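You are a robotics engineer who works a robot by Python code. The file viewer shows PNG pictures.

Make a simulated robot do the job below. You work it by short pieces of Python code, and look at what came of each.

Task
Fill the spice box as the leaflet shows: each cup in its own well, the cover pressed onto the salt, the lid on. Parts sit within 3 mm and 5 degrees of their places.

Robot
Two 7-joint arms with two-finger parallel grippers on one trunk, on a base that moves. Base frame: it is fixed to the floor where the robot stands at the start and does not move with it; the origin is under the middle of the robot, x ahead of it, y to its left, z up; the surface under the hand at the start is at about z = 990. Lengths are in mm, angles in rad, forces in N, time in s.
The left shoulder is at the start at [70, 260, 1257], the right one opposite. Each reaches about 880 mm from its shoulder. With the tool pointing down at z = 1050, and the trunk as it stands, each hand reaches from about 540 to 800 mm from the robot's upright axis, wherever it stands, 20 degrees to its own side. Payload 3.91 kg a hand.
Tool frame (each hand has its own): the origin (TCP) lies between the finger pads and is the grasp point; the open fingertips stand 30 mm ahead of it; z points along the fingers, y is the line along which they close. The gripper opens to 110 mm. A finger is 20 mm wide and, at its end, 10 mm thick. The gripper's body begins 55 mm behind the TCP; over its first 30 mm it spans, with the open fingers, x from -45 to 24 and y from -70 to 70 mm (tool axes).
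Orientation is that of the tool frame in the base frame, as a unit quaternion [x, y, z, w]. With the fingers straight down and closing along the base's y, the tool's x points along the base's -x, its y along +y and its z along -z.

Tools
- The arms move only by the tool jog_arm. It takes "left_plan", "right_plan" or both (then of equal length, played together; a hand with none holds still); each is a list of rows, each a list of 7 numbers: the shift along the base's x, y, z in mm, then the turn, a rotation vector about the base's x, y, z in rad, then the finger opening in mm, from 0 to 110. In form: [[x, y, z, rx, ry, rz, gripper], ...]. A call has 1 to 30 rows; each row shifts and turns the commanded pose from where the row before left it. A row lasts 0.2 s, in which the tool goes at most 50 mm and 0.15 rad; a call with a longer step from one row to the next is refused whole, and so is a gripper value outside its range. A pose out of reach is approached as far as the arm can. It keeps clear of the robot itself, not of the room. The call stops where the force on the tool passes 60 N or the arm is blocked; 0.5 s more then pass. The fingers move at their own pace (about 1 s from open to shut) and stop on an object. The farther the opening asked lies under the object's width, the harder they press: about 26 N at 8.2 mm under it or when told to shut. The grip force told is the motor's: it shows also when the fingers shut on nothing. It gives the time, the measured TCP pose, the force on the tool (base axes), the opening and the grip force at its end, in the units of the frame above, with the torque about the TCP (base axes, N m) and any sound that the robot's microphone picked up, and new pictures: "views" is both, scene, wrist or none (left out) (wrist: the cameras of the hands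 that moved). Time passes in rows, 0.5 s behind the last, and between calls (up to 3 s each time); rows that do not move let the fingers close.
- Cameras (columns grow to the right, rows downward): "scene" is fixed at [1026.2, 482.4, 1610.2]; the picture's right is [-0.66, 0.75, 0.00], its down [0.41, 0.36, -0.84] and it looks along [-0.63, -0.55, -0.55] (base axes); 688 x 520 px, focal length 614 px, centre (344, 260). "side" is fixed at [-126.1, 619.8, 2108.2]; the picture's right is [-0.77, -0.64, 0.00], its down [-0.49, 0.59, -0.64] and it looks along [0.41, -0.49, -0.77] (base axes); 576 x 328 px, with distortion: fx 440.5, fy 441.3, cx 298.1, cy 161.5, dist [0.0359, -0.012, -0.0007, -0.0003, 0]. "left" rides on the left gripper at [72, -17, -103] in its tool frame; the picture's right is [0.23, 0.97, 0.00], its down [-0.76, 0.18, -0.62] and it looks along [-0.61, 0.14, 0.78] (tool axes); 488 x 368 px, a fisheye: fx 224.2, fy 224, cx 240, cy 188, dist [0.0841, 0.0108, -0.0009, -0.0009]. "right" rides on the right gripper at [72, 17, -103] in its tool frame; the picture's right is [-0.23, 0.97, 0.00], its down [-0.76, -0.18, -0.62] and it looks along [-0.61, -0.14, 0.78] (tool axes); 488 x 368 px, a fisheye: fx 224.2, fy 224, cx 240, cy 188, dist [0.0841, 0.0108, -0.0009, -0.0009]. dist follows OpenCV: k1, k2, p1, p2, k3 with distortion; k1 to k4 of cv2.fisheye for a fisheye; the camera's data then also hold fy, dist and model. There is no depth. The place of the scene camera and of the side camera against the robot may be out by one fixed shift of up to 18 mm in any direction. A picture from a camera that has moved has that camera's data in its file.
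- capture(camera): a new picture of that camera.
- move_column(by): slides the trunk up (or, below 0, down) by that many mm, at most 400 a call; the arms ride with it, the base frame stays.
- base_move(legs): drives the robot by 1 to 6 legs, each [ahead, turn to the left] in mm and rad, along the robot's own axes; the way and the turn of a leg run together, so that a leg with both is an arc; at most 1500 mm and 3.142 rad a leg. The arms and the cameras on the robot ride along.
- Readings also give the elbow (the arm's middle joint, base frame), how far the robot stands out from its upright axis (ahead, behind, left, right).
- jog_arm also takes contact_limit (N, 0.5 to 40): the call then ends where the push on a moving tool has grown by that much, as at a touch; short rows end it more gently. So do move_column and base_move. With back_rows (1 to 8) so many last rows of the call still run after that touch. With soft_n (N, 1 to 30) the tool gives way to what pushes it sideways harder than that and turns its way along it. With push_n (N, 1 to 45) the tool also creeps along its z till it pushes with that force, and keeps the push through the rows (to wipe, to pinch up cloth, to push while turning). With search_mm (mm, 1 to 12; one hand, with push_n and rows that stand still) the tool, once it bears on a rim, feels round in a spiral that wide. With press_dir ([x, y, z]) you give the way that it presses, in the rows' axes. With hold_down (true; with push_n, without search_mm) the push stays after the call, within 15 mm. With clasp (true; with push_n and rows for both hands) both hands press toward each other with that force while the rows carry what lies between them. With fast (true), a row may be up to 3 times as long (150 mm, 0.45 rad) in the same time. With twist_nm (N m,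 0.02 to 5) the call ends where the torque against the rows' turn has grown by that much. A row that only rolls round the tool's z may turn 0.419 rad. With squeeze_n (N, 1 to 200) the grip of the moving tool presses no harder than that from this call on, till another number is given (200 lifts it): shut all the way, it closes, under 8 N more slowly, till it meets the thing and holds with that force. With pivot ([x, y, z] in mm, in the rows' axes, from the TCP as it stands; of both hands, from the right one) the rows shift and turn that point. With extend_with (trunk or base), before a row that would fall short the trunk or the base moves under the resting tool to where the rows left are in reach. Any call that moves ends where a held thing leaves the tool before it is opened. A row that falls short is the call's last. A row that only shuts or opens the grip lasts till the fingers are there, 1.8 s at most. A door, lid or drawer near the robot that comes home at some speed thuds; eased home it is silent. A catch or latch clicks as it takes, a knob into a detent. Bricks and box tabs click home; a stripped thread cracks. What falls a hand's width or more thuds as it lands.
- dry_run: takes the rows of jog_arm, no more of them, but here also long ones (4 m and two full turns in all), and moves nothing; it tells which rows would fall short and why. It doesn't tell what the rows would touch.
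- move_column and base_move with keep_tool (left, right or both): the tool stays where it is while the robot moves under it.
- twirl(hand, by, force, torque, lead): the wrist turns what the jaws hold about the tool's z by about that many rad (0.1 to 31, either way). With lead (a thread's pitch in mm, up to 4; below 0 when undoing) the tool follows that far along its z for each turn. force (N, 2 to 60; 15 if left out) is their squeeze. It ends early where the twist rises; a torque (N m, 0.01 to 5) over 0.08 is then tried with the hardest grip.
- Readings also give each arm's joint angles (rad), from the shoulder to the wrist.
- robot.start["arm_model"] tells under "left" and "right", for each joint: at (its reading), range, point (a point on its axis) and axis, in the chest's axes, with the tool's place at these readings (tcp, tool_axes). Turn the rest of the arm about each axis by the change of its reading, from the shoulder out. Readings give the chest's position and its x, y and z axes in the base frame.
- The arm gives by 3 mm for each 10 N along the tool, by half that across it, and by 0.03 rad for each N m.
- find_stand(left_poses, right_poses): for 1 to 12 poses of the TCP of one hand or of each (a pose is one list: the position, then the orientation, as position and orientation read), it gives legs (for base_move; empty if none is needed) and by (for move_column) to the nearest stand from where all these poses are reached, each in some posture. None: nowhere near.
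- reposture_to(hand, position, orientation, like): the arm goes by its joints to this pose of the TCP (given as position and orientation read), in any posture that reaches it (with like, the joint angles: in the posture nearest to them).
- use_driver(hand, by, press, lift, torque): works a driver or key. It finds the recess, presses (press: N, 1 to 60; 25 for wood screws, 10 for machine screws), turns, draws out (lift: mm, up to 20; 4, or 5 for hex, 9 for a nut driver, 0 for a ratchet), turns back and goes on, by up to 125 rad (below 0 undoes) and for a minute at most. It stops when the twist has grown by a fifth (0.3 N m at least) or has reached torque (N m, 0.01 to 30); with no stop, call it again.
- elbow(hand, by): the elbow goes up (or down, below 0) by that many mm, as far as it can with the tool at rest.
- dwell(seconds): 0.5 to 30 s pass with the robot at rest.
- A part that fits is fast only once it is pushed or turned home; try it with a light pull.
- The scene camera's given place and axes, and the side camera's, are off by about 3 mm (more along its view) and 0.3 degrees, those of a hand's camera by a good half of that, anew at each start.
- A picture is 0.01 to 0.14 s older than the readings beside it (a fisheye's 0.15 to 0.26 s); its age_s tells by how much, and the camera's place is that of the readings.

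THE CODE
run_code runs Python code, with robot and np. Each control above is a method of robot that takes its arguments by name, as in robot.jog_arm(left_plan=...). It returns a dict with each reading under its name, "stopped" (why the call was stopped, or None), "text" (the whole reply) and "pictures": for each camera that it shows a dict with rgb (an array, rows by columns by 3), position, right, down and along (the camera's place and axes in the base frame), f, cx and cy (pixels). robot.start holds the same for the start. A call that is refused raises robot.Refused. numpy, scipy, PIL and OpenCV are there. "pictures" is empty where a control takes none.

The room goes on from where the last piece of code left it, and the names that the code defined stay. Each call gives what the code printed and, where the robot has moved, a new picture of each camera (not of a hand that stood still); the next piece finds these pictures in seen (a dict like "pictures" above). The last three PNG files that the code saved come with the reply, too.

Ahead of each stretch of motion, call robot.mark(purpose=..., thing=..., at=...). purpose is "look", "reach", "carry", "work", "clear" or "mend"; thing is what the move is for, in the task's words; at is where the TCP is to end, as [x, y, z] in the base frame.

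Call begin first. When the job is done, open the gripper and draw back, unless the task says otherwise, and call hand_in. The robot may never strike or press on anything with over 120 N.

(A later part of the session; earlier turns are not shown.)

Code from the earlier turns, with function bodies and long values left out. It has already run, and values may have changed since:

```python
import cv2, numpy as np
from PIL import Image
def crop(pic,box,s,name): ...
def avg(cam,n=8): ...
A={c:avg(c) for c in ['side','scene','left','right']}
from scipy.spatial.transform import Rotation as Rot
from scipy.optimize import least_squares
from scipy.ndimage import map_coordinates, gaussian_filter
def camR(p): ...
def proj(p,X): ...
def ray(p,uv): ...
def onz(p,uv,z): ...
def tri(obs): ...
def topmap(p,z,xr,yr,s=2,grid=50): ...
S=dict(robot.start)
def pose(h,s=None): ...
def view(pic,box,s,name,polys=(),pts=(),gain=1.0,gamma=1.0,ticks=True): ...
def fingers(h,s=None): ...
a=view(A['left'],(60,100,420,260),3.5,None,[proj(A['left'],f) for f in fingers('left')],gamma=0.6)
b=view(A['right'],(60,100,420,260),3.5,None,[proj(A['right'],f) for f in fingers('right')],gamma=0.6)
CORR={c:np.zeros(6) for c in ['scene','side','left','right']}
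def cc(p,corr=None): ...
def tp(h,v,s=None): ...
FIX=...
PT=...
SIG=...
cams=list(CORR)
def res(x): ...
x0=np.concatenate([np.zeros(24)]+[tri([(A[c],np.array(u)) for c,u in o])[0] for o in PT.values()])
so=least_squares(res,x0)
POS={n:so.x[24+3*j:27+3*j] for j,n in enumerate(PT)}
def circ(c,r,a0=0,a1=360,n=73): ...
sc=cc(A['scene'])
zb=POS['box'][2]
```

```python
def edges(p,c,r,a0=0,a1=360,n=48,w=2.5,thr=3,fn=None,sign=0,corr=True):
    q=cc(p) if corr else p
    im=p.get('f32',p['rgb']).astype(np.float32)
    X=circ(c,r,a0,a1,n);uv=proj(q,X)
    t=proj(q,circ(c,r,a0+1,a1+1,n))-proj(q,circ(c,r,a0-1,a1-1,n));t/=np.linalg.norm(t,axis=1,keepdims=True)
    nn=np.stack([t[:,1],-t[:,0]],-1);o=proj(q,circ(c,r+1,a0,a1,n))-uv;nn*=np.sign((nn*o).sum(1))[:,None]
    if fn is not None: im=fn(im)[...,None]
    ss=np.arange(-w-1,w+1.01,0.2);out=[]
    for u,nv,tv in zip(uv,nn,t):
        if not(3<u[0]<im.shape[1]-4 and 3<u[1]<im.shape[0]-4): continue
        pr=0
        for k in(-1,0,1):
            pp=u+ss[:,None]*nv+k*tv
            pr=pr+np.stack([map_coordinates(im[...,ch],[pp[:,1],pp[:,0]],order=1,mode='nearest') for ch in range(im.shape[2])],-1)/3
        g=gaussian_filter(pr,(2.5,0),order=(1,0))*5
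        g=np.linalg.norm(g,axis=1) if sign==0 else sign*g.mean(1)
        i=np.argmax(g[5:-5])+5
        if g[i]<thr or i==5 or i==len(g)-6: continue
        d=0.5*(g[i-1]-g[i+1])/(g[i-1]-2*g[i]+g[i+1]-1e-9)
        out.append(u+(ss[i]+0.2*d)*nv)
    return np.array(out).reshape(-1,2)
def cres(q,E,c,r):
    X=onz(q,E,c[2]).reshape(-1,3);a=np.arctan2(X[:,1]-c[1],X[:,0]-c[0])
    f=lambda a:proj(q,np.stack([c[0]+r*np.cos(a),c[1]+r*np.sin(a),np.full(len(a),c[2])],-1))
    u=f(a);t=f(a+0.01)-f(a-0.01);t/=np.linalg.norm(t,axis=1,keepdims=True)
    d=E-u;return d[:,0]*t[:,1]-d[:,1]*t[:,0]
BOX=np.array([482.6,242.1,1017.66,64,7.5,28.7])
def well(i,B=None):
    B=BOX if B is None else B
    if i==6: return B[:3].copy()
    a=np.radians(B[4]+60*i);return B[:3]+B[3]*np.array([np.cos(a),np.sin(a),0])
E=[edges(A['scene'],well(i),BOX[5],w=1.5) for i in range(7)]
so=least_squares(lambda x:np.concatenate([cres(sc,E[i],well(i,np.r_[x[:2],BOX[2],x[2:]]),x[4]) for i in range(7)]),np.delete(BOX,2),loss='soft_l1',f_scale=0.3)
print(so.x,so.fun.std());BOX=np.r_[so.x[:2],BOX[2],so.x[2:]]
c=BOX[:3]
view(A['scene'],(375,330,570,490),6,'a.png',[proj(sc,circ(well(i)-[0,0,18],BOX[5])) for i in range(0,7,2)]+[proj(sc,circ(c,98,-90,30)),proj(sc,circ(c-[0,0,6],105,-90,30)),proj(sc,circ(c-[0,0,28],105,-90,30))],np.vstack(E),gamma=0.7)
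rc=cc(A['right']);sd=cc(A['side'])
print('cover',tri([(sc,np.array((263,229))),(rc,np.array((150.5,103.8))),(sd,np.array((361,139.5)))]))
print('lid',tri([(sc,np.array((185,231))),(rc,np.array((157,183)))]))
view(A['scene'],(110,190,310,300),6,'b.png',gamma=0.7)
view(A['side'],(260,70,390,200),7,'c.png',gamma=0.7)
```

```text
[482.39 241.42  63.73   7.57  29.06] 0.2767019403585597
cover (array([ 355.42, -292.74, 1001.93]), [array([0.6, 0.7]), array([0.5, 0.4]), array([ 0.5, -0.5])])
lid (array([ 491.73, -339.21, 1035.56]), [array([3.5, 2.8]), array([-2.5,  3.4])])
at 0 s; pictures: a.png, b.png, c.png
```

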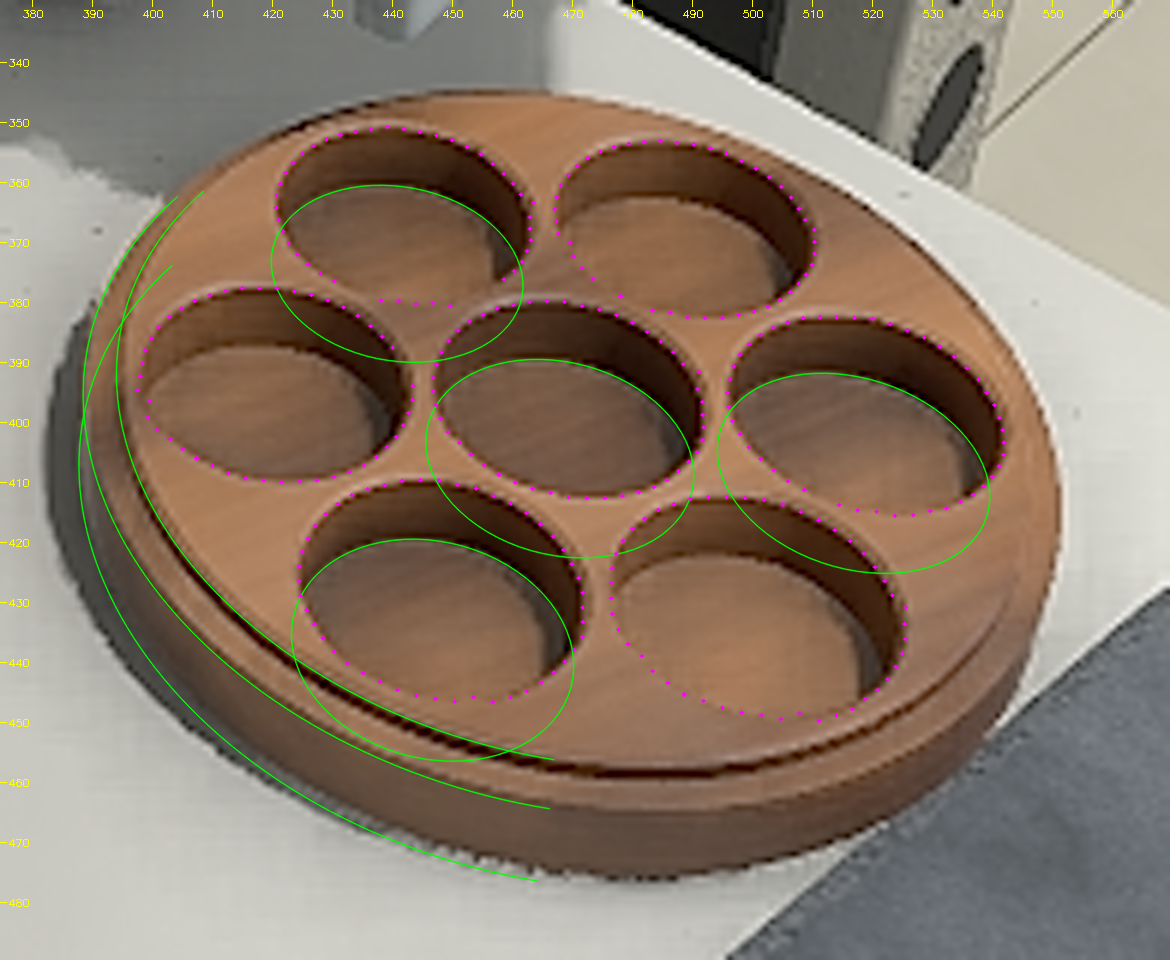

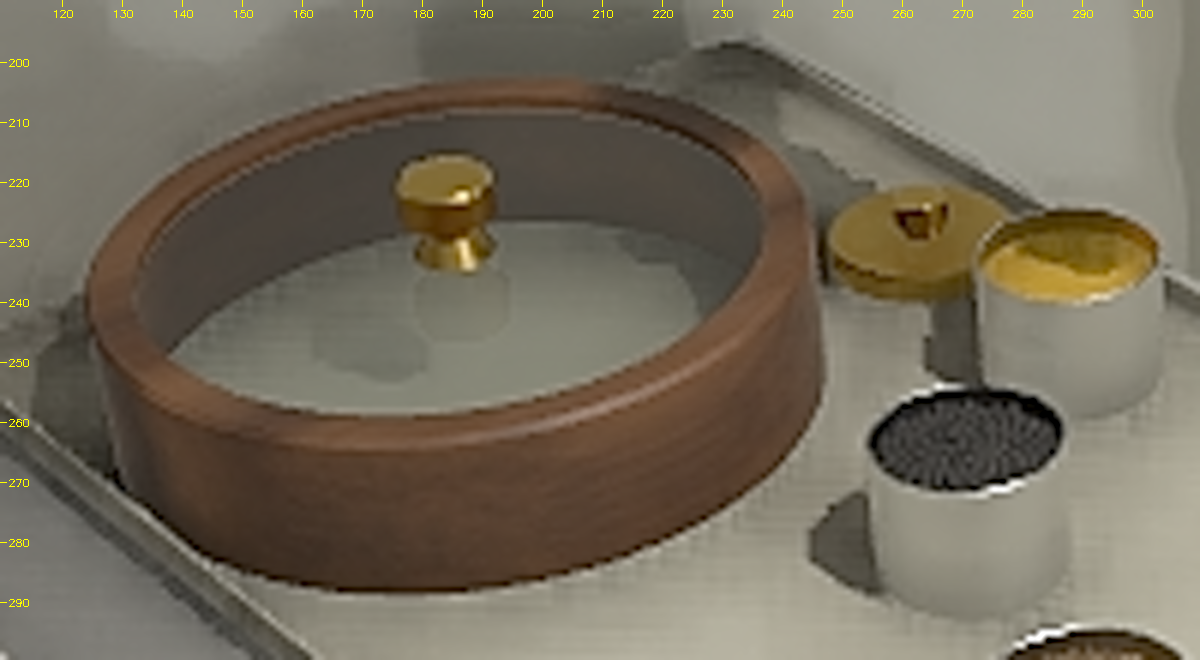

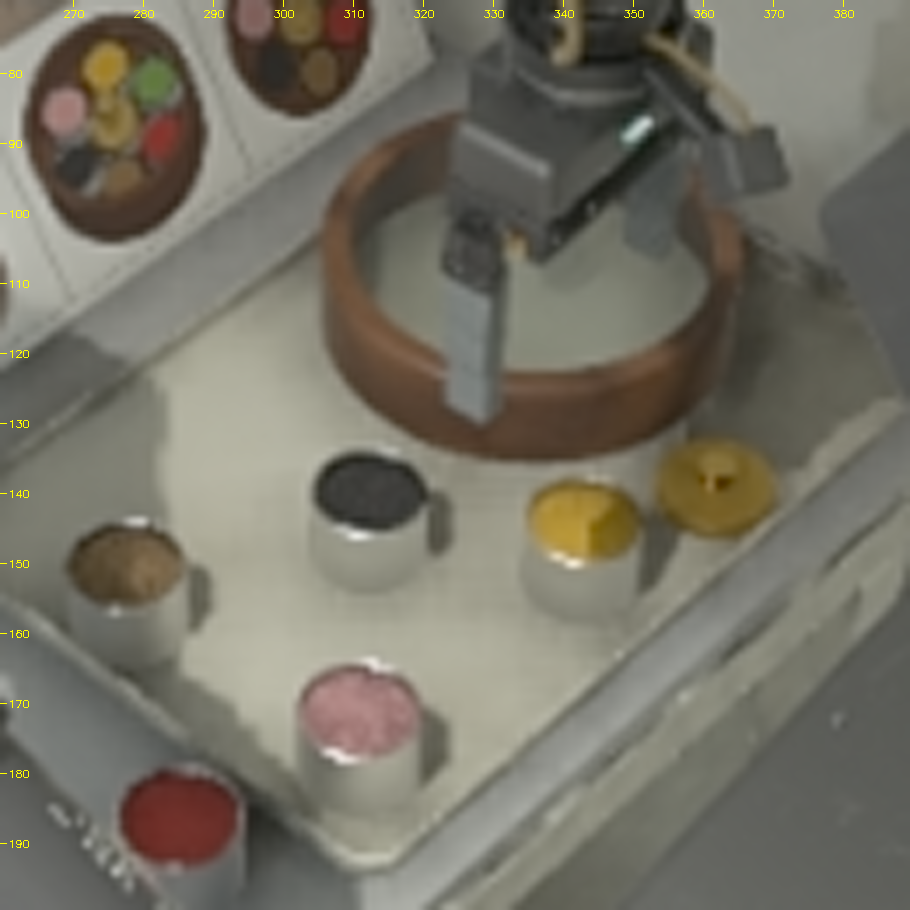

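```python
for z in (1042,1046,1050,1054):
    X=onz(sc,[(124,241),(244,226),(197,203),(175,264.5),(150,213),(220,250),(140,258),(230,210)],z)
    so=least_squares(lambda x:np.hypot(X[:,0]-x[0],X[:,1]-x[1])-x[2],[490,-330,105]);print(z,so.x,so.fun.std())
X=onz(sc,[(130,269),(150,284),(177,288.3),(210,283),(235,270),(246.5,254)],993.5)
so=least_squares(lambda x:np.hypot(X[:,0]-x[0],X[:,1]-x[1])-105,[490,-330]);print(so.x,so.fun)
LID=np.r_[so.x,1050]
COV=np.array([355.4,-292.7,1002])
def lidpolys(q,L): return [proj(q,circ(L,105)),proj(q,circ(L,91)),proj(q,circ(L-[0,0,56.5],105)),proj(q,circ(L+[0,0,22],14)),proj(q,circ(L+[0,0,10],14)),proj(q,circ(L+[0,0,-3],12))]
def covpolys(q,C): return [proj(q,circ(C,30)),proj(q,circ(C-[0,0,8.5],30)),proj(q,circ(C+[0,0,12],8))]
view(A['scene'],(110,190,310,300),6,'a.png',lidpolys(sc,LID)+covpolys(sc,COV),gamma=0.7)
view(A['right'],(90,70,230,240),6,'b.png',lidpolys(rc,LID)+covpolys(rc,COV),gamma=0.7)
a=view(A['side'],(150,0,576,328),2.4,None,gamma=0.7)
Image.fromarray(a).save('c.png')
print('wall',onz(sc,[(0,325),(50,303),(100,256),(220,197)],990))
print('wall side',onz(sd,[(233,23),(328,80),(392,123)],990))
print('wall right',onz(rc,[(64,97),(90,150)],990))
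```

```text
1042 [ 496.33 -343.93  103.75] 2.8439357146123583
1046 [ 500.03 -338.01  103.02] 2.8237992303889956
1050 [ 503.73 -332.09  102.28] 2.8036627461656294
1054 [ 507.43 -326.17  101.55] 2.7835262619422303
[ 496.55 -340.79] [ 0.46 -0.77  0.39  0.27 -0.28  0.17]
wall [[ 813.32 -400.62  990.  ]
 [ 734.22 -396.09  990.  ]
 [ 604.98 -462.51  990.  ]
 [ 311.31 -479.88  990.  ]]
wall side [[1191.74 -515.96  990.  ]
 [ 635.97 -476.52  990.  ]
 [ 321.01 -434.38  990.  ]]
wall right [[ 287.82 -456.69  990.  ]
 [ 402.08 -466.17  990.  ]]
at 0 s; pictures: a.png, b.png, c.png
```

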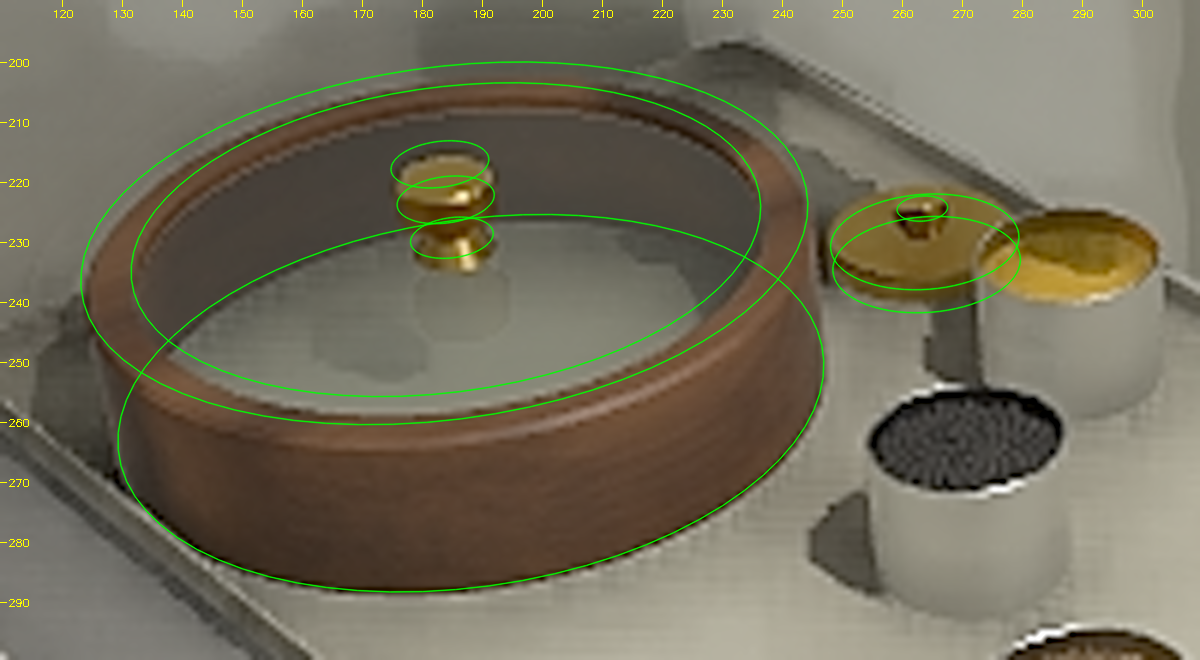

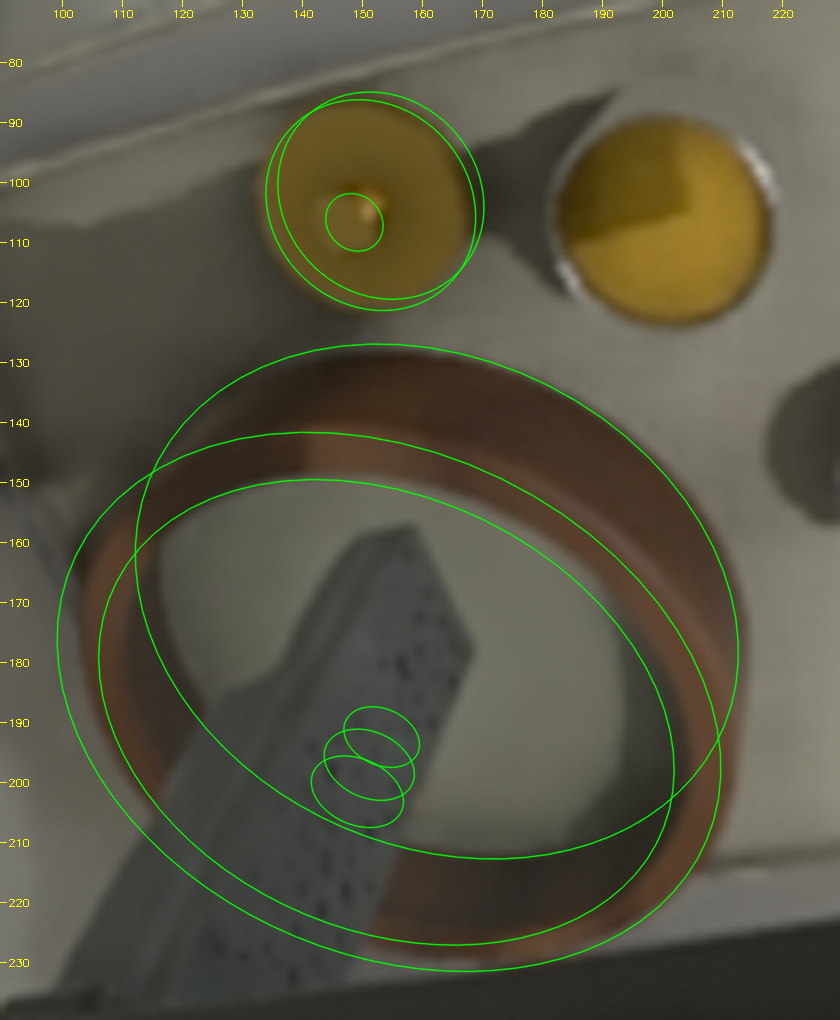

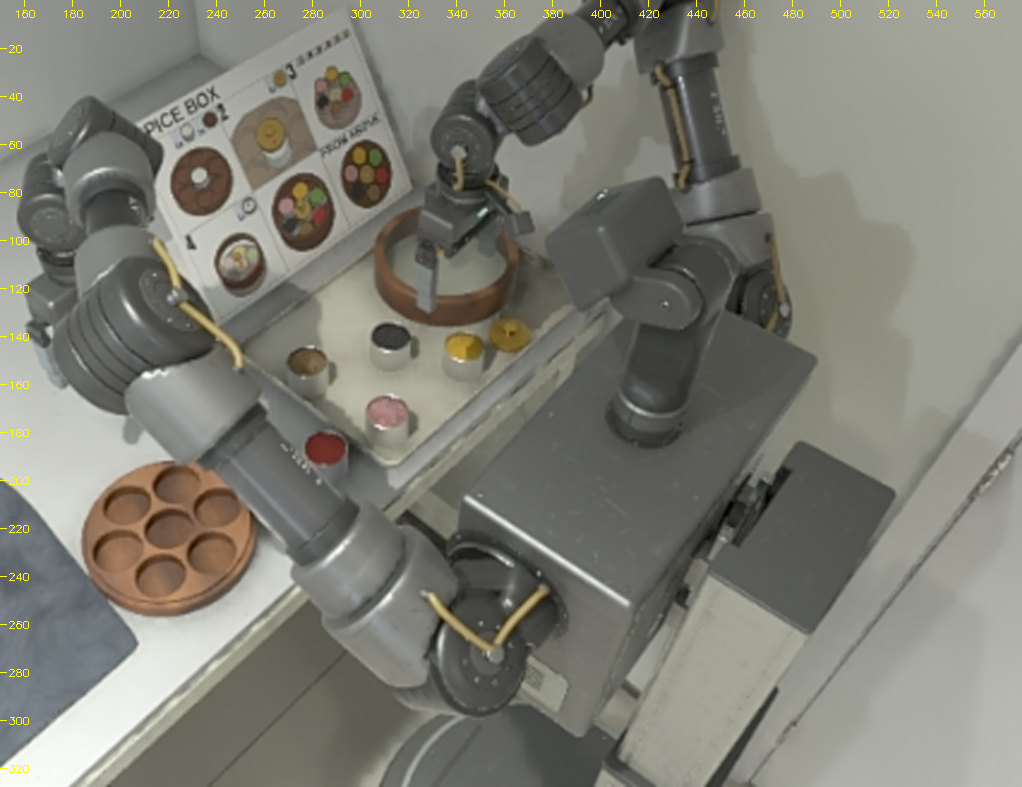

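```python
view(A['right'],(0,0,260,260),4,'a.png',gamma=0.7,gain=1.3)
view(A['scene'],(0,0,400,400),2.8,'b.png',gamma=0.8,gain=1.5)
print(onz(rc,[(169,2),(175,25),(180,44)],0))
print(onz(sd,[(576,130),(460,310)],0),onz(sd,[(576,130),(460,310)],100))
print(onz(sc,[(207,387),(72,468)],990))
print(onz(sd,[(190+355/7,945/7),(190+922/7,550/7)],990))
lc=cc(A['left'])
print('leaflet top-left',tri([(lc,np.array((25,285))),(sd,np.array((190+100/7,368/7)))]))
```

```text
[[  34.62 -448.83    0.  ]
 [ 161.84 -455.65    0.  ]
 [ 268.98 -461.6     0.  ]]
[[ -235.15 -2072.8      0.  ]
 [ -203.86  -500.47     0.  ]] [[ -229.97 -1944.61   100.  ]
 [ -200.18  -447.05   100.  ]]
[[683.43 -51.53 990.  ]
 [874.99 -65.83 990.  ]]
[[ 693.03  -53.06  990.  ]
 [ 659.94 -467.8   990.  ]]
leaflet top-left (array([ 843.24,  -71.27, 1249.98]), [array([-4.2, -2.8]), array([-2.4,  0.2])])
at 0 s; pictures: a.png, b.png
```

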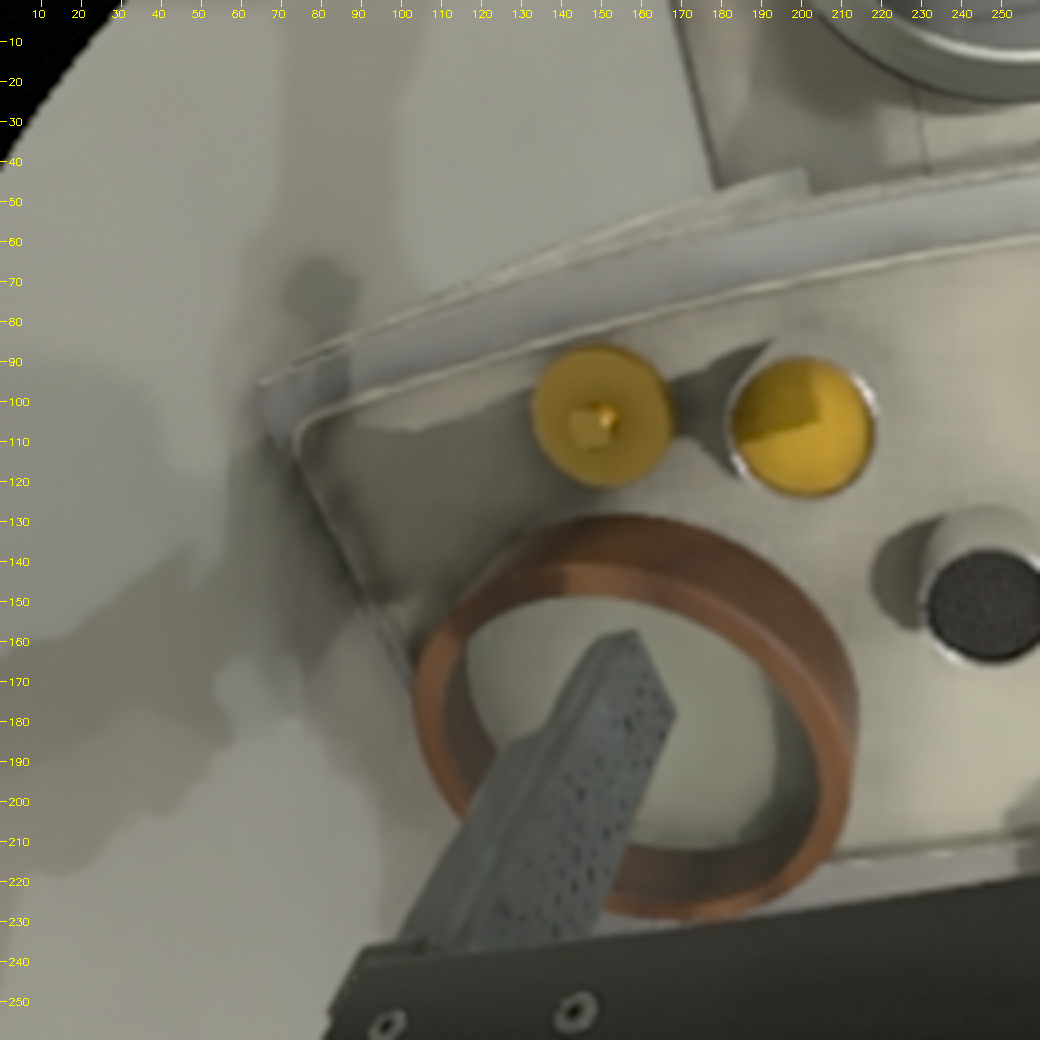

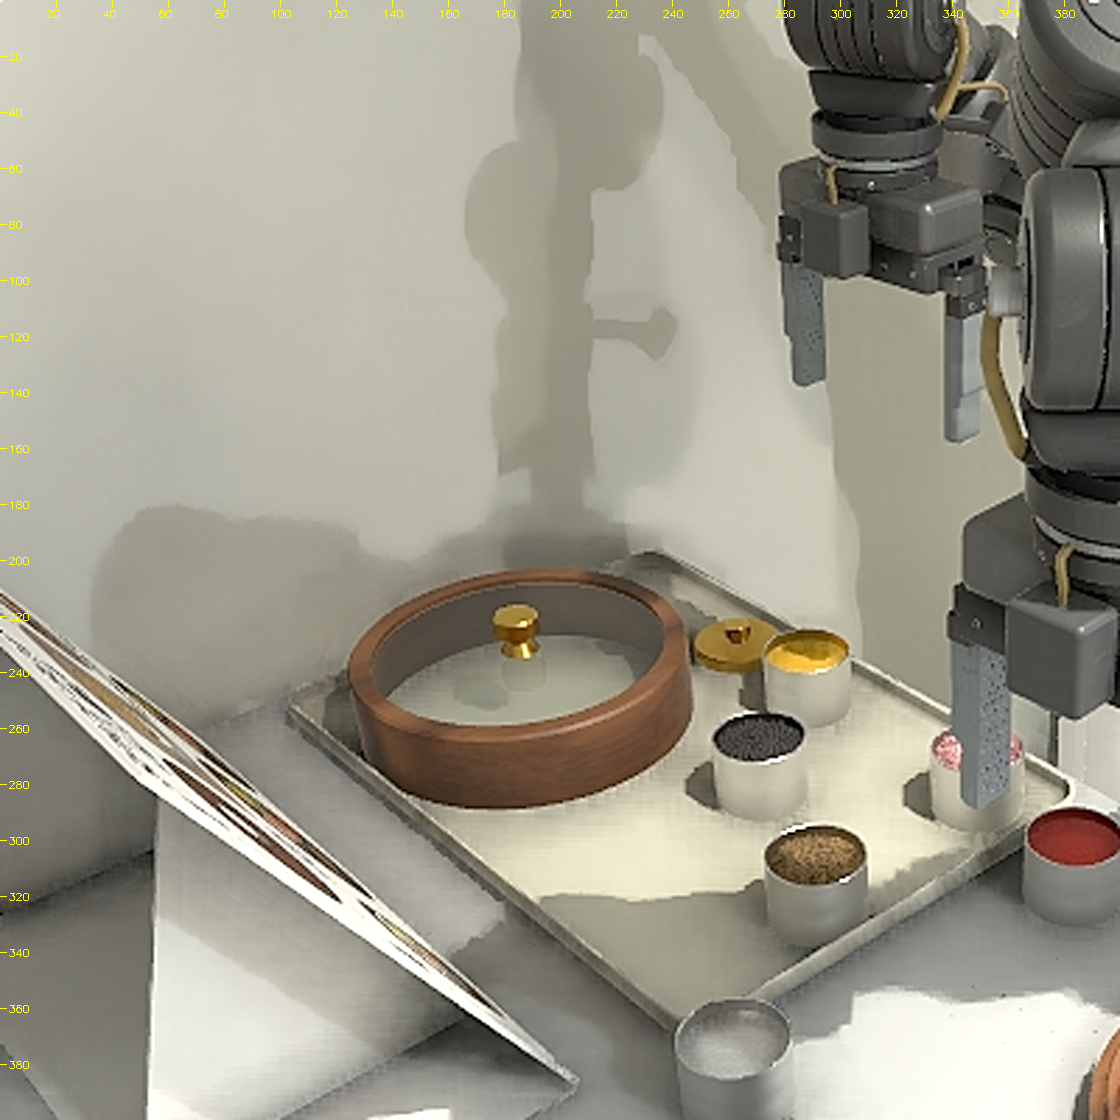

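```python
AM=robot.start['arm_model']
def fk(h,q,zc=1256.9):
    m=AM[h];R=np.eye(3);t=np.zeros(3);pts=[]
    for i in range(7):
        p=np.array(m['point'][i]);pts.append(R@p+t)
        Ri=Rot.from_rotvec(np.array(m['axis'][i])*(q[i]-m['at'][i])).as_matrix()
        t=R@(p-Ri@p)+t;R=R@Ri
    o=np.array([-0.4,-0.5,zc])
    return R@np.array(m['tcp'])+t+o,R@np.array(m['tool_axes']).T,np.array(pts)+o
R0=np.diag([-1.,1,-1])
def Ry(deg): return Rot.from_euler('z',deg,degrees=True).as_matrix()@R0
def ik(h,p,R,zc,q0=None,j5=None):
    m=AM[h];rg=np.array(m['range']);q0=np.array(m['at'] if q0 is None else q0)
    def f(q):
        P_,R_,_=fk(h,q,zc)
        return np.r_[P_-p,300*Rot.from_matrix(R_@R.T).as_rotvec(),0.05*(q-q0),0 if j5 is None else 2*(q[4]-j5)]
    s=least_squares(f,np.clip(q0,rg[:,0]+1e-3,rg[:,1]-1e-3),bounds=(rg[:,0],rg[:,1]))
    return s.x,np.linalg.norm(s.fun[:6]),fk(h,s.x,zc)[2][3]
LID=np.array([497,-339,1043.])
T={n:np.r_[POS[n][:2],1048] for n in POS if n!='box'};T['cover']=np.r_[COV[:2],1030];T['lid']=np.r_[LID[:2],1078]
for i in range(7):T['w%d'%i]=np.r_[well(i)[:2],1055]
for zc in (1257,1180,1110):
  for h in ('left','right'):
    print('---',zc,h)
    for n,p in T.items():
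        best=None
        az=np.degrees(np.arctan2(p[1]-(260 if h=='left' else -260),p[0]-70))
        q,e,el=ik(h,p,Ry(az-(35 if h=='left' else -35)),zc,j5=-1.4)
        print(n,'az',round(az),round(e,1),q,el.round())
r=robot.dry_run(left_plan=[[38,-183,-195,0,0,-0.3,80]]);print(r)
```

```text
--- 1257 left
green az -14 0.0 [ 1.79 -0.07 -2.08  0.7  -1.4   0.54  1.47] [ 439.  206. 1323.]
salt az -23 0.0 [ 1.78 -0.27 -2.1   0.61 -1.4   0.59  1.43] [ 422.  133. 1318.]
brown az -35 0.0 [ 1.82 -0.16 -1.78  1.29 -1.4   0.3   1.81] [ 428.  168. 1341.]
red az -33 0.0 [ 1.82  0.12 -1.67  2.04 -1.4   0.19  2.31] [ 438.  273. 1347.]
black az -47 8.4 [ 1.79 -0.4  -1.69  1.16 -1.45  0.27  1.7 ] [ 398.   83. 1328.]
yellow az -57 40.6 [ 1.82 -0.4  -1.63  1.47 -1.35  0.23  1.86] [ 396.   83. 1337.]
pink az -45 0.0 [ 1.82 -0.14 -1.64  1.86 -1.4   0.21  2.18] [ 429.  178. 1346.]
cover az -63 107.7 [ 1.74 -0.4  -1.62  1.46 -1.24  0.13  1.77] [ 401.   83. 1311.]
lid az -55 147.8 [ 1.84 -0.4  -1.7   1.14 -1.13  0.28  1.65] [ 394.   84. 1344.]
w0 az -1 0.0 [ 1.88  0.55 -1.88  1.69 -1.4   0.24  2.07] [ 395.  431. 1351.]
w1 az 5 0.0 [ 1.92  0.71 -1.9   1.87 -1.4   0.22  2.19] [ 360.  484. 1352.]
w2 az 5 0.0 [ 1.94  0.78 -1.87  2.16 -1.4   0.2   2.4 ] [ 343.  504. 1354.]
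w3 az -4 0.0 [ 1.9   0.65 -1.78  2.27 -1.4   0.2   2.49] [ 375.  463. 1354.]
w4 az -11 0.0 [ 1.87  0.49 -1.77  2.07 -1.4   0.2   2.33] [ 404.  411. 1353.]
w5 az -9 0.0 [ 1.86  0.45 -1.82  1.79 -1.4   0.23  2.13] [ 410.  399. 1352.]
w6 az -3 0.0 [ 1.89  0.62 -1.83  1.99 -1.4   0.21  2.28] [ 381.  454. 1353.]
--- 1257 right
green az 32 116.1 [ 1.56 -0.4  -2.57  0.03  1.47  2.01 -2.42] [ 411.  -98. 1226.]
salt az 26 242.9 [ 2.38 -0.4  -2.57  1.57 -0.13  0.59 -3.  ] [ 325.  -97. 1485.]
brown az 25 202.0 [ 1.91 -0.05 -1.79  2.43 -1.47 -0.19 -3.  ] [ 426. -212. 1377.]
red az 42 174.2 [ 1.92 -0.29 -1.65  2.51 -1.47 -0.14 -3.  ] [ 402. -122. 1376.]
black az 15 143.7 [ 1.89  0.14 -1.77  2.51 -1.47 -0.06 -3.  ] [ 431. -285. 1371.]
yellow az 10 105.3 [ 1.85  0.21 -1.72  2.51 -1.47  0.11 -3.  ] [ 432. -308. 1358.]
pink az 34 129.3 [ 1.88 -0.17 -1.65  2.51 -1.47 -0.01 -3.  ] [ 420. -165. 1367.]
cover az -7 100.4 [ 1.84  0.47 -1.85  2.51 -1.45  0.06 -3.  ] [ 410. -404. 1342.]
lid az -10 164.8 [ 2.02  0.57 -1.91  2.51 -1.47 -0.02 -3.  ] [ 375. -441. 1392.]
w0 az 47 186.8 [ 1.62 -0.4  -2.57  0.21  1.47  1.85 -2.61] [ 412.  -97. 1248.]
w1 az 52 230.7 [ 1.67 -0.4  -2.57  0.3   1.47  1.77 -2.66] [ 412.  -97. 1263.]
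w2 az 56 236.6 [ 1.71 -0.4  -2.42  0.46  1.47  1.9  -2.6 ] [ 409.  -94. 1283.]
w3 az 55 283.0 [ 1.94 -0.4  -1.56  2.35 -1.47 -0.26 -3.  ] [ 383.  -84. 1379.]
w4 az 49 265.9 [ 1.95 -0.4  -1.65  2.31 -1.47 -0.27 -3.  ] [ 383.  -84. 1379.]
w5 az 45 144.2 [ 1.62 -0.4  -2.57  0.23  1.47  1.91 -2.56] [ 412.  -97. 1247.]
w6 az 51 189.5 [ 1.67 -0.4  -2.57  0.33  1.47  1.82 -2.62] [ 412.  -97. 1265.]
--- 1180 left
green az -14 0.0 [ 1.94 -0.14 -2.29  0.66 -1.4   0.82  1.45] [ 423.  185. 1295.]
salt az -23 0.0 [ 1.94 -0.34 -2.32  0.57 -1.4   0.91  1.4 ] [ 403.  113. 1285.]
brown az -35 0.0 [ 2.   -0.17 -1.81  1.28 -1.4   0.49  1.79] [ 407.  165. 1326.]
red az -33 0.0 [ 1.99  0.13 -1.61  2.02 -1.4   0.39  2.29] [ 415.  280. 1335.]
black az -47 9.0 [ 2.04 -0.4  -1.77  1.18 -1.36  0.54  1.74] [ 373.   84. 1326.]
yellow az -57 35.3 [ 2.1  -0.4  -1.68  1.47 -1.2   0.5   1.93] [ 361.   83. 1348.]
pink az -45 0.0 [ 2.   -0.11 -1.57  1.84 -1.4   0.39  2.16] [ 408.  186. 1334.]
cover az -63 102.3 [ 2.04 -0.4  -1.66  1.48 -1.09  0.4   1.89] [ 371.   83. 1330.]
lid az -55 148.0 [ 2.08 -0.4  -1.79  1.16 -1.01  0.52  1.77] [ 367.   84. 1337.]
w0 az -1 0.0 [ 2.08  0.51 -1.97  1.67 -1.4   0.43  2.05] [ 375.  420. 1339.]
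w1 az 5 0.0 [ 2.15  0.67 -2.    1.85 -1.4   0.41  2.17] [ 339.  473. 1340.]
w2 az 5 0.0 [ 2.18  0.75 -1.93  2.14 -1.4   0.41  2.38] [ 318.  497. 1340.]
w3 az -4 0.0 [ 2.11  0.64 -1.78  2.24 -1.4   0.41  2.47] [ 347.  463. 1340.]
w4 az -11 0.0 [ 2.07  0.49 -1.77  2.05 -1.4   0.4   2.31] [ 379.  410. 1341.]
w5 az -9 0.0 [ 2.06  0.43 -1.87  1.77 -1.4   0.42  2.11] [ 388.  391. 1340.]
w6 az -3 0.0 [ 2.11  0.59 -1.88  1.97 -1.4   0.4   2.26] [ 358.  447. 1341.]
--- 1180 right
green az 32 90.1 [ 1.65 -0.4  -2.57  0.03  1.47  2.01 -2.41] [ 412.  -97. 1181.]
salt az 26 41.4 [ 1.63 -0.3  -2.57  0.03  1.47  2.01 -2.4 ] [ 426. -132. 1175.]
brown az 25 209.8 [ 2.02  0.02 -1.62  2.46 -1.47 -0.01 -3.  ] [ 411. -237. 1343.]
red az 42 182.2 [ 2.03 -0.22 -1.44  2.51 -1.47  0.07 -3.  ] [ 393. -148. 1343.]
black az 15 152.5 [ 2.01  0.2  -1.58  2.51 -1.47  0.19 -3.  ] [ 410. -307. 1341.]
yellow az 10 112.6 [ 2.    0.28 -1.49  2.51 -1.47  0.41 -3.  ] [ 407. -334. 1338.]
pink az 34 138.3 [ 2.   -0.09 -1.41  2.51 -1.47  0.25 -3.  ] [ 407. -194. 1341.]
cover az -7 108.4 [ 2.01  0.52 -1.64  2.51 -1.47  0.39 -3.  ] [ 381. -422. 1325.]
lid az -10 175.6 [ 2.17  0.61 -1.8   2.51 -1.47  0.2  -3.  ] [ 345. -451. 1358.]
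w0 az 47 167.3 [ 1.8  -0.4  -2.57  0.32  1.46  1.79 -2.55] [ 408.  -97. 1233.]
w1 az 52 207.9 [ 1.97 -0.4  -2.57  0.57  1.01  1.55 -3.  ] [ 394.  -97. 1289.]
w2 az 56 211.4 [ 2.09 -0.4  -2.57  0.75  1.03  1.48 -3.  ] [ 380.  -97. 1326.]
w3 az 55 183.5 [ 2.14 -0.4  -2.57  0.83  1.02  1.51 -3.  ] [ 372.  -97. 1342.]
w4 az 49 132.0 [ 1.87 -0.4  -2.37  0.54  1.47  2.01 -2.4 ] [ 401.  -93. 1260.]
w5 az 45 121.9 [ 1.81 -0.4  -2.57  0.36  1.47  1.85 -2.5 ] [ 407.  -97. 1237.]
w6 az 51 166.2 [ 1.85 -0.4  -2.34  0.49  1.47  2.01 -2.44] [ 402.  -92. 1253.]
--- 1110 left
green az -14 2.5 [ 2.1  -0.19 -2.57  0.71 -1.23  1.14  1.55] [ 401.  171. 1272.]
salt az -23 0.7 [ 2.13 -0.35 -2.57  0.72 -1.09  1.21  1.66] [ 380.  116. 1274.]
brown az -35 0.0 [ 2.17 -0.21 -1.87  1.19 -1.4   0.7   1.72] [ 376.  153. 1308.]
red az -33 0.0 [ 2.16  0.15 -1.59  1.95 -1.4   0.56  2.23] [ 385.  284. 1320.]
black az -47 12.4 [ 2.29 -0.4  -1.93  1.21 -1.14  0.83  1.83] [ 330.   85. 1324.]
yellow az -57 30.8 [ 2.36 -0.4  -1.76  1.43 -1.03  0.75  1.97] [ 311.   84. 1344.]
pink az -45 0.0 [ 2.16 -0.1  -1.55  1.77 -1.4   0.57  2.1 ] [ 379.  193. 1320.]
cover az -63 95.8 [ 2.3  -0.4  -1.71  1.46 -0.93  0.64  1.97] [ 324.   84. 1330.]
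lid az -55 149.8 [ 2.28 -0.4  -1.89  1.15 -0.83  0.74  1.9 ] [ 331.   85. 1322.]
w0 az -1 0.0 [ 2.26  0.45 -2.07  1.6  -1.4   0.61  1.98] [ 350.  400. 1323.]
w1 az 5 0.0 [ 2.34  0.61 -2.11  1.78 -1.4   0.59  2.1 ] [ 315.  454. 1325.]
w2 az 5 0.0 [ 2.39  0.7  -2.01  2.06 -1.4   0.59  2.31] [ 289.  483. 1325.]
w3 az -4 0.0 [ 2.31  0.62 -1.82  2.16 -1.4   0.6   2.4 ] [ 314.  456. 1324.]
w4 az -11 0.0 [ 2.25  0.46 -1.82  1.97 -1.4   0.58  2.24] [ 348.  402. 1326.]
w5 az -9 0.0 [ 2.24  0.39 -1.95  1.69 -1.4   0.59  2.04] [ 360.  377. 1325.]
w6 az -3 0.0 [ 2.3   0.55 -1.96  1.9  -1.4   0.58  2.19] [ 329.  434. 1326.]
--- 1110 right
green az 32 79.0 [ 1.76 -0.4  -2.57  0.03  1.3   2.01 -2.56] [ 410.  -97. 1147.]
salt az 26 26.5 [ 1.78 -0.29 -2.57  0.15  1.42  2.01 -2.39] [ 425. -136. 1160.]
brown az 25 222.5 [ 2.11  0.08 -1.48  2.46 -1.47  0.15 -3.  ] [ 394. -260. 1307.]
red az 42 195.2 [ 2.1  -0.14 -1.26  2.51 -1.47  0.25 -3.  ] [ 383. -177. 1306.]
black az 15 164.7 [ 2.11  0.27 -1.42  2.51 -1.47  0.38 -3.  ] [ 386. -331. 1307.]
yellow az 10 116.6 [ 2.12  0.35 -1.29  2.51 -1.47  0.65 -3.  ] [ 377. -364. 1307.]
pink az 34 149.3 [ 2.09 -0.01 -1.21  2.51 -1.47  0.46 -3.  ] [ 392. -227. 1307.]
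cover az -7 109.7 [ 2.16  0.58 -1.48  2.51 -1.47  0.65 -3.  ] [ 344. -443. 1299.]
lid az -10 190.6 [ 2.29  0.64 -1.7   2.51 -1.47  0.37 -3.  ] [ 314. -463. 1319.]
w0 az 47 148.3 [ 2.06 -0.4  -2.57  0.53  0.93  1.61 -3.  ] [ 383.  -97. 1247.]
w1 az 52 184.8 [ 2.16 -0.4  -2.57  0.68  0.96  1.48 -3.  ] [ 369.  -97. 1277.]
w2 az 56 183.0 [ 2.28 -0.4  -2.51  0.86  0.96  1.45 -3.  ] [ 344.  -96. 1314.]
w3 az 55 149.0 [ 2.35 -0.4  -2.54  0.95  0.96  1.44 -3.  ] [ 330.  -97. 1333.]
w4 az 49 116.9 [ 2.26 -0.4  -2.57  0.82  0.92  1.55 -3.  ] [ 351.  -97. 1306.]
w5 az 45 100.5 [ 1.94 -0.4  -2.37  0.46  1.47  2.01 -2.37] [ 394.  -93. 1213.]
w6 az 51 144.2 [ 2.19 -0.4  -2.57  0.74  0.95  1.53 -3.  ] [ 362.  -97. 1288.]
{'stopped': None, 'text': 'every row is in reach', 'every row is in reach': '', 'pictures': {}}
at 0 s; pictures: scene, side
```

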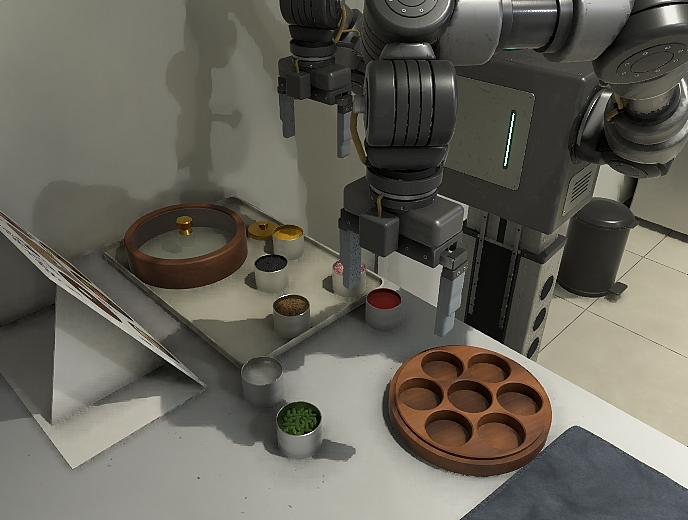

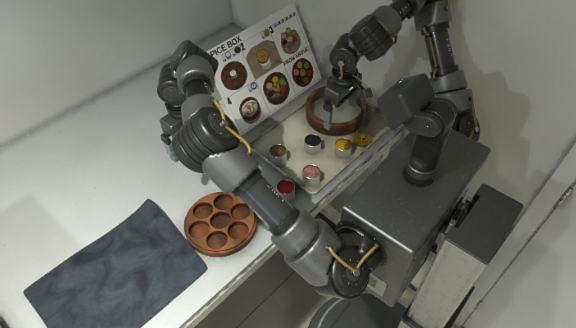

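```python
def ik2(h,p,R,zc,q0=None,j5=None,base=(0,0,0),free7=True,margin=0.0):
    m=AM[h];rg=np.array(m['range']).copy();rg[:,0]+=margin;rg[:,1]-=margin
    if free7: rg[6]=[-20,20]
    q0=np.array(m['at'] if q0 is None else q0)
    Rb=Rot.from_euler('z',base[2],degrees=True).as_matrix();b=np.array([base[0],base[1],0])
    p=Rb.T@(np.array(p)-b);R=Rb.T@R
    def f(q):
        P_,R_,_=fk(h,q,zc)
        return np.r_[P_-p,500*Rot.from_matrix(R_@R.T).as_rotvec(),0.05*(q-q0),0 if j5 is None else 1*(q[4]-j5)]
    s=least_squares(f,np.clip(q0,rg[:,0]+1e-3,rg[:,1]-1e-3),bounds=(rg[:,0],rg[:,1]))
    return s.x,np.linalg.norm(s.fun[:6]),Rb@fk(h,s.x,zc)[2][3]+b
for zc in (1257,1150):
    print('---',zc)
    for n,p in T.items():
        if n in('green','salt','red'):continue
        q,e,el=ik2('right',p,Ry(0),zc,j5=-1.46)
        print(n,round(e,1),q,el.round())
def quat(deg): return list(Rot.from_matrix(Ry(deg)).as_quat())
print(robot.find_stand(left_poses=[list(T[n])+quat(-20) for n in ('cover','lid','w6','w1','w2','w3','salt','yellow')])['text'])
print(robot.find_stand(right_poses=[list(T[n])+quat(20) for n in ('cover','lid','w6')])['text'])
```

```text
--- 1257
brown 0.0 [ 1.78  0.12 -1.71  1.58 -1.46  0.21 -3.25] [ 441. -275. 1333.]
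black 0.0 [ 1.8   0.43 -1.69  2.03 -1.46  0.18 -3.11] [ 418. -390. 1335.]
yellow 0.0 [ 1.81  0.58 -1.64  2.45 -1.46  0.18 -2.84] [ 394. -441. 1334.]
pink 0.0 [ 1.78  0.14 -1.6   2.15 -1.46  0.17 -2.69] [ 440. -281. 1335.]
cover 0.0 [ 2.    0.82 -1.99  2.51 -1.28  0.09 -3.07] [ 329. -518. 1361.]
lid 0.0 [ 1.98  0.8  -1.9   1.89 -1.46  0.26 -3.66] [ 334. -512. 1360.]
w0 111.9 [ 1.82 -0.4  -1.77  1.   -1.33  0.33 -3.27] [ 397.  -85. 1333.]
w1 143.0 [ 1.81 -0.4  -1.71  1.12 -1.32  0.28 -3.15] [ 397.  -85. 1333.]
w2 125.1 [ 1.82 -0.4  -1.67  1.27 -1.33  0.26 -3.01] [ 396.  -84. 1338.]
w3 71.3 [ 1.83 -0.4  -1.66  1.32 -1.38  0.26 -2.96] [ 395.  -84. 1341.]
w4 31.7 [ 1.81 -0.4  -1.68  1.18 -1.43  0.28 -3.12] [ 396.  -84. 1335.]
w5 55.7 [ 1.82 -0.4  -1.77  1.01 -1.39  0.34 -3.28] [ 397.  -85. 1334.]
w6 87.2 [ 1.81 -0.4  -1.7   1.15 -1.38  0.28 -3.14] [ 397.  -84. 1334.]
--- 1150
brown 0.0 [ 2.04  0.1  -1.75  1.54 -1.46  0.47 -3.29] [ 411. -269. 1316.]
black 0.0 [ 2.07  0.42 -1.7   1.99 -1.46  0.45 -3.15] [ 385. -388. 1318.]
yellow 0.0 [ 2.09  0.6  -1.55  2.4  -1.46  0.52 -2.88] [ 356. -449. 1313.]
pink 0.0 [ 2.02  0.17 -1.5   2.11 -1.46  0.46 -2.73] [ 409. -293. 1317.]
cover 0.0 [ 2.16  0.86 -1.69  2.5  -1.46  0.49 -3.07] [ 296. -528. 1297.]
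lid 0.0 [ 2.3   0.72 -2.08  1.81 -1.46  0.52 -3.72] [ 305. -488. 1342.]
w0 116.3 [ 2.14 -0.4  -1.94  1.08 -1.14  0.71 -3.12] [ 360.  -86. 1321.]
w1 144.8 [ 2.14 -0.4  -1.83  1.17 -1.15  0.63 -3.02] [ 358.  -85. 1324.]
w2 123.0 [ 2.18 -0.4  -1.77  1.3  -1.15  0.62 -2.89] [ 349.  -85. 1337.]
w3 68.0 [ 2.2  -0.4  -1.75  1.34 -1.19  0.64 -2.88] [ 345.  -85. 1343.]
w4 33.3 [ 2.16 -0.4  -1.82  1.21 -1.26  0.67 -3.05] [ 353.  -85. 1332.]
w5 60.8 [ 2.15 -0.4  -1.95  1.09 -1.18  0.74 -3.15] [ 357.  -86. 1326.]
w6 89.0 [ 2.15 -0.4  -1.83  1.19 -1.21  0.65 -3.03] [ 355.  -85. 1328.]
legs: [[0.0, 0.785], [-106.1, 0.0], [0.0, -1.309]]
by: 0.0
legs: [[0.0, -1.571], [-150.0, 0.0], [0.0, 1.571]]
by: 0.0
at 0 s; pictures: scene, side
```

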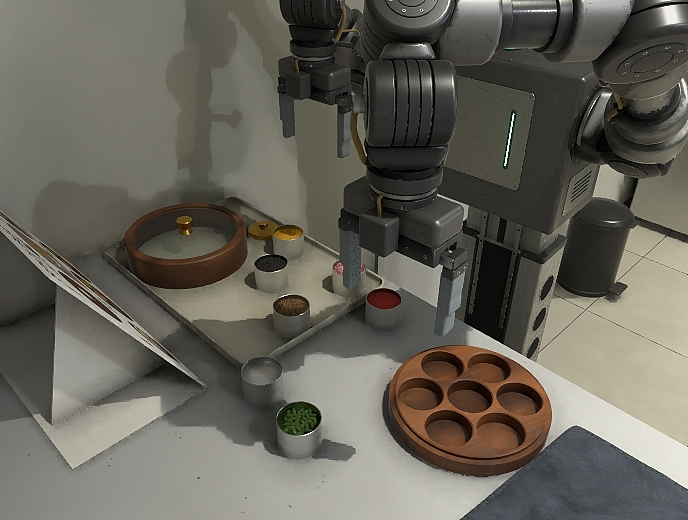

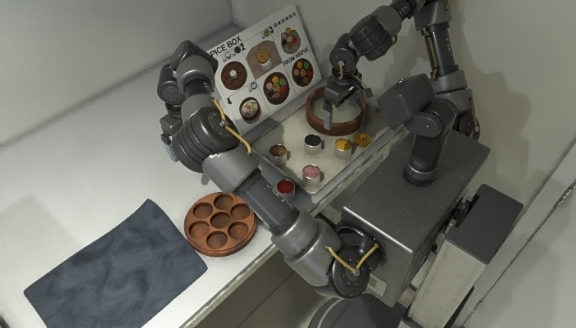

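```python
def tm(p,z,xr,yr,s,grid):
    im=topmap(p,z,xr,yr,s,grid)
    return im
ims=[tm(q,0,(-1400,700),(-800,1600),0.27,200) for q in (sc,rc,lc,sd)]
Image.fromarray(np.vstack([np.hstack(ims[:2]),np.hstack(ims[2:])])).save('a.png')
YAW={'w0':-172.4,'w1':-112.4,'w2':-52.4,'w3':-172.4,'w4':-112.4,'w5':-52.4,'w6':-80,'cover':-90,'lid':-90}
for base in [(-30,180,0),(-30,230,0),(-40,230,8)]:
    print('---',base)
    for n,p in T.items():
        q,e,el=ik2('right',p,Ry(YAW.get(n,-90)),1257,j5=-1.35,base=base,q0=[2,0.3,-1.8,1.8,-1.3,0.3,-1.5])
        print(n,round(e,1),q,el.round())
```

```text
--- (-30, 180, 0)
green 9.4 [ 1.8  -0.27 -2.57  0.54 -1.07  0.99 -2.17] [ 396.   38. 1312.]
salt 0.0 [ 1.81  0.05 -2.11  0.82 -1.35  0.53 -2.38] [ 411.  -74. 1333.]
brown 0.0 [ 1.89  0.5  -1.92  1.68 -1.35  0.25 -1.97] [ 372. -235. 1355.]
red 0.0 [ 1.87  0.38 -1.78  2.11 -1.35  0.19 -1.42] [ 388. -192. 1358.]
black 0.0 [ 1.98  0.8  -2.    1.93 -1.35  0.21 -2.05] [ 305. -333. 1357.]
yellow 0.0 [ 2.13  1.03 -2.12  2.24 -1.35  0.18 -1.99] [ 231. -392. 1359.]
pink 0.0 [ 1.92  0.64 -1.83  2.29 -1.35  0.18 -1.51] [ 345. -282. 1359.]
cover 0.0 [ 2.3   1.21 -2.38  2.13 -1.35  0.14 -2.31] [ 167. -428. 1342.]
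lid 0.0 [ 2.15  0.91 -2.32  1.44 -1.35  0.37 -2.71] [ 260. -366. 1376.]
w0 0.0 [ 1.85 -0.34 -1.99  0.85 -1.35  0.53 -0.51] [ 377.   73. 1339.]
w1 6.4 [ 1.85 -0.4  -1.91  0.92 -1.36  0.47 -1.42] [ 366.   94. 1341.]
w2 0.0 [ 1.87 -0.31 -1.79  1.29 -1.35  0.36 -2.19] [ 377.   63. 1354.]
w3 0.0 [ 1.86 -0.13 -1.74  1.62 -1.35  0.28  0.05] [ 396.   -2. 1360.]
w4 0.0 [ 1.86 -0.01 -1.78  1.61 -1.35  0.28 -1.13] [ 403.  -47. 1360.]
w5 0.0 [ 1.86 -0.1  -1.87  1.27 -1.35  0.37 -2.44] [ 400.  -15. 1354.]
w6 0.0 [ 1.86 -0.19 -1.82  1.3  -1.35  0.36 -1.82] [ 392.   21. 1355.]
--- (-30, 230, 0)
green 0.0 [ 1.76 -0.22 -2.57  0.46 -1.18  1.   -2.35] [ 403.   69. 1301.]
salt 0.0 [ 1.82  0.16 -2.1   0.88 -1.35  0.5  -2.43] [ 409.  -65. 1336.]
brown 0.0 [ 1.91  0.6  -1.96  1.69 -1.35  0.25 -2.08] [ 354. -219. 1355.]
red 0.0 [ 1.89  0.51 -1.81  2.16 -1.35  0.19 -1.5 ] [ 369. -190. 1358.]
black 0.0 [ 2.02  0.89 -2.07  1.88 -1.35  0.22 -2.2 ] [ 280. -307. 1356.]
yellow 0.0 [ 2.25  1.12 -2.27  2.16 -1.35  0.19 -2.18] [ 197. -361. 1358.]
pink 0.0 [ 1.96  0.77 -1.9   2.29 -1.35  0.17 -1.65] [ 312. -274. 1359.]
cover 0.0 [ 2.45  1.26 -2.56  2.   -1.35  0.16 -2.51] [ 143. -386. 1341.]
lid 0.0 [ 2.15  0.92 -2.39  1.27 -1.35  0.42 -2.88] [ 258. -319. 1373.]
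w0 0.0 [ 1.85 -0.17 -1.92  1.08 -1.35  0.43 -0.46] [ 396.   61. 1349.]
w1 0.0 [ 1.86 -0.25 -1.87  1.13 -1.35  0.41 -1.37] [ 386.   93. 1350.]
w2 0.0 [ 1.86 -0.16 -1.77  1.49 -1.35  0.31 -2.14] [ 394.   61. 1358.]
w3 0.0 [ 1.86  0.   -1.74  1.77 -1.35  0.25  0.07] [ 403.   -1. 1361.]
w4 0.0 [ 1.87  0.12 -1.78  1.73 -1.35  0.26 -1.14] [ 404.  -46. 1361.]
w5 0.0 [ 1.86  0.04 -1.86  1.41 -1.35  0.33 -2.43] [ 405.  -16. 1357.]
w6 0.0 [ 1.86 -0.05 -1.81  1.47 -1.35  0.31 -1.8 ] [ 402.   19. 1358.]
--- (-40, 230, 8)
green 0.0 [ 1.81  0.1  -2.17  0.74 -1.35  0.58 -2.37] [ 436.   23. 1329.]
salt 0.0 [ 1.86  0.41 -2.06  1.11 -1.35  0.4  -2.32] [ 426.  -96. 1344.]
brown 0.0 [ 1.97  0.79 -2.02  1.81 -1.35  0.23 -2.02] [ 365. -229. 1356.]
red 0.0 [ 1.93  0.69 -1.86  2.28 -1.35  0.18 -1.43] [ 387. -192. 1359.]
black 0.0 [ 2.18  1.07 -2.24  1.97 -1.35  0.21 -2.18] [ 284. -312. 1357.]
yellow 0.0 [ 2.58  1.31 -2.57  2.22 -1.43  0.17 -2.19] [ 198. -364. 1340.]
pink 0.0 [ 2.06  0.95 -2.    2.39 -1.35  0.17 -1.6 ] [ 323. -277. 1359.]
cover 42.9 [ 2.5   1.43 -2.57  1.97 -1.47  0.08 -2.52] [ 179. -378. 1297.]
lid 0.0 [ 2.36  1.11 -2.57  1.35 -1.38  0.37 -2.89] [ 258. -325. 1369.]
w0 0.0 [ 1.85  0.05 -1.9   1.28 -1.35  0.36 -0.34] [ 427.   43. 1354.]
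w1 0.0 [ 1.86 -0.05 -1.86  1.32 -1.35  0.35 -1.25] [ 419.   79. 1355.]
w2 0.0 [ 1.86  0.01 -1.78  1.63 -1.35  0.28 -2.04] [ 422.   57. 1360.]
w3 0.0 [ 1.87  0.17 -1.75  1.9  -1.35  0.23  0.17] [ 429.   -1. 1363.]
w4 0.0 [ 1.88  0.3  -1.8   1.87 -1.35  0.24 -1.05] [ 428.  -50. 1362.]
w5 0.0 [ 1.87  0.24 -1.87  1.57 -1.35  0.29 -2.34] [ 431.  -27. 1359.]
w6 0.0 [ 1.87  0.13 -1.82  1.62 -1.35  0.28 -1.69] [ 429.   12. 1360.]
at 0 s; pictures: a.png
```

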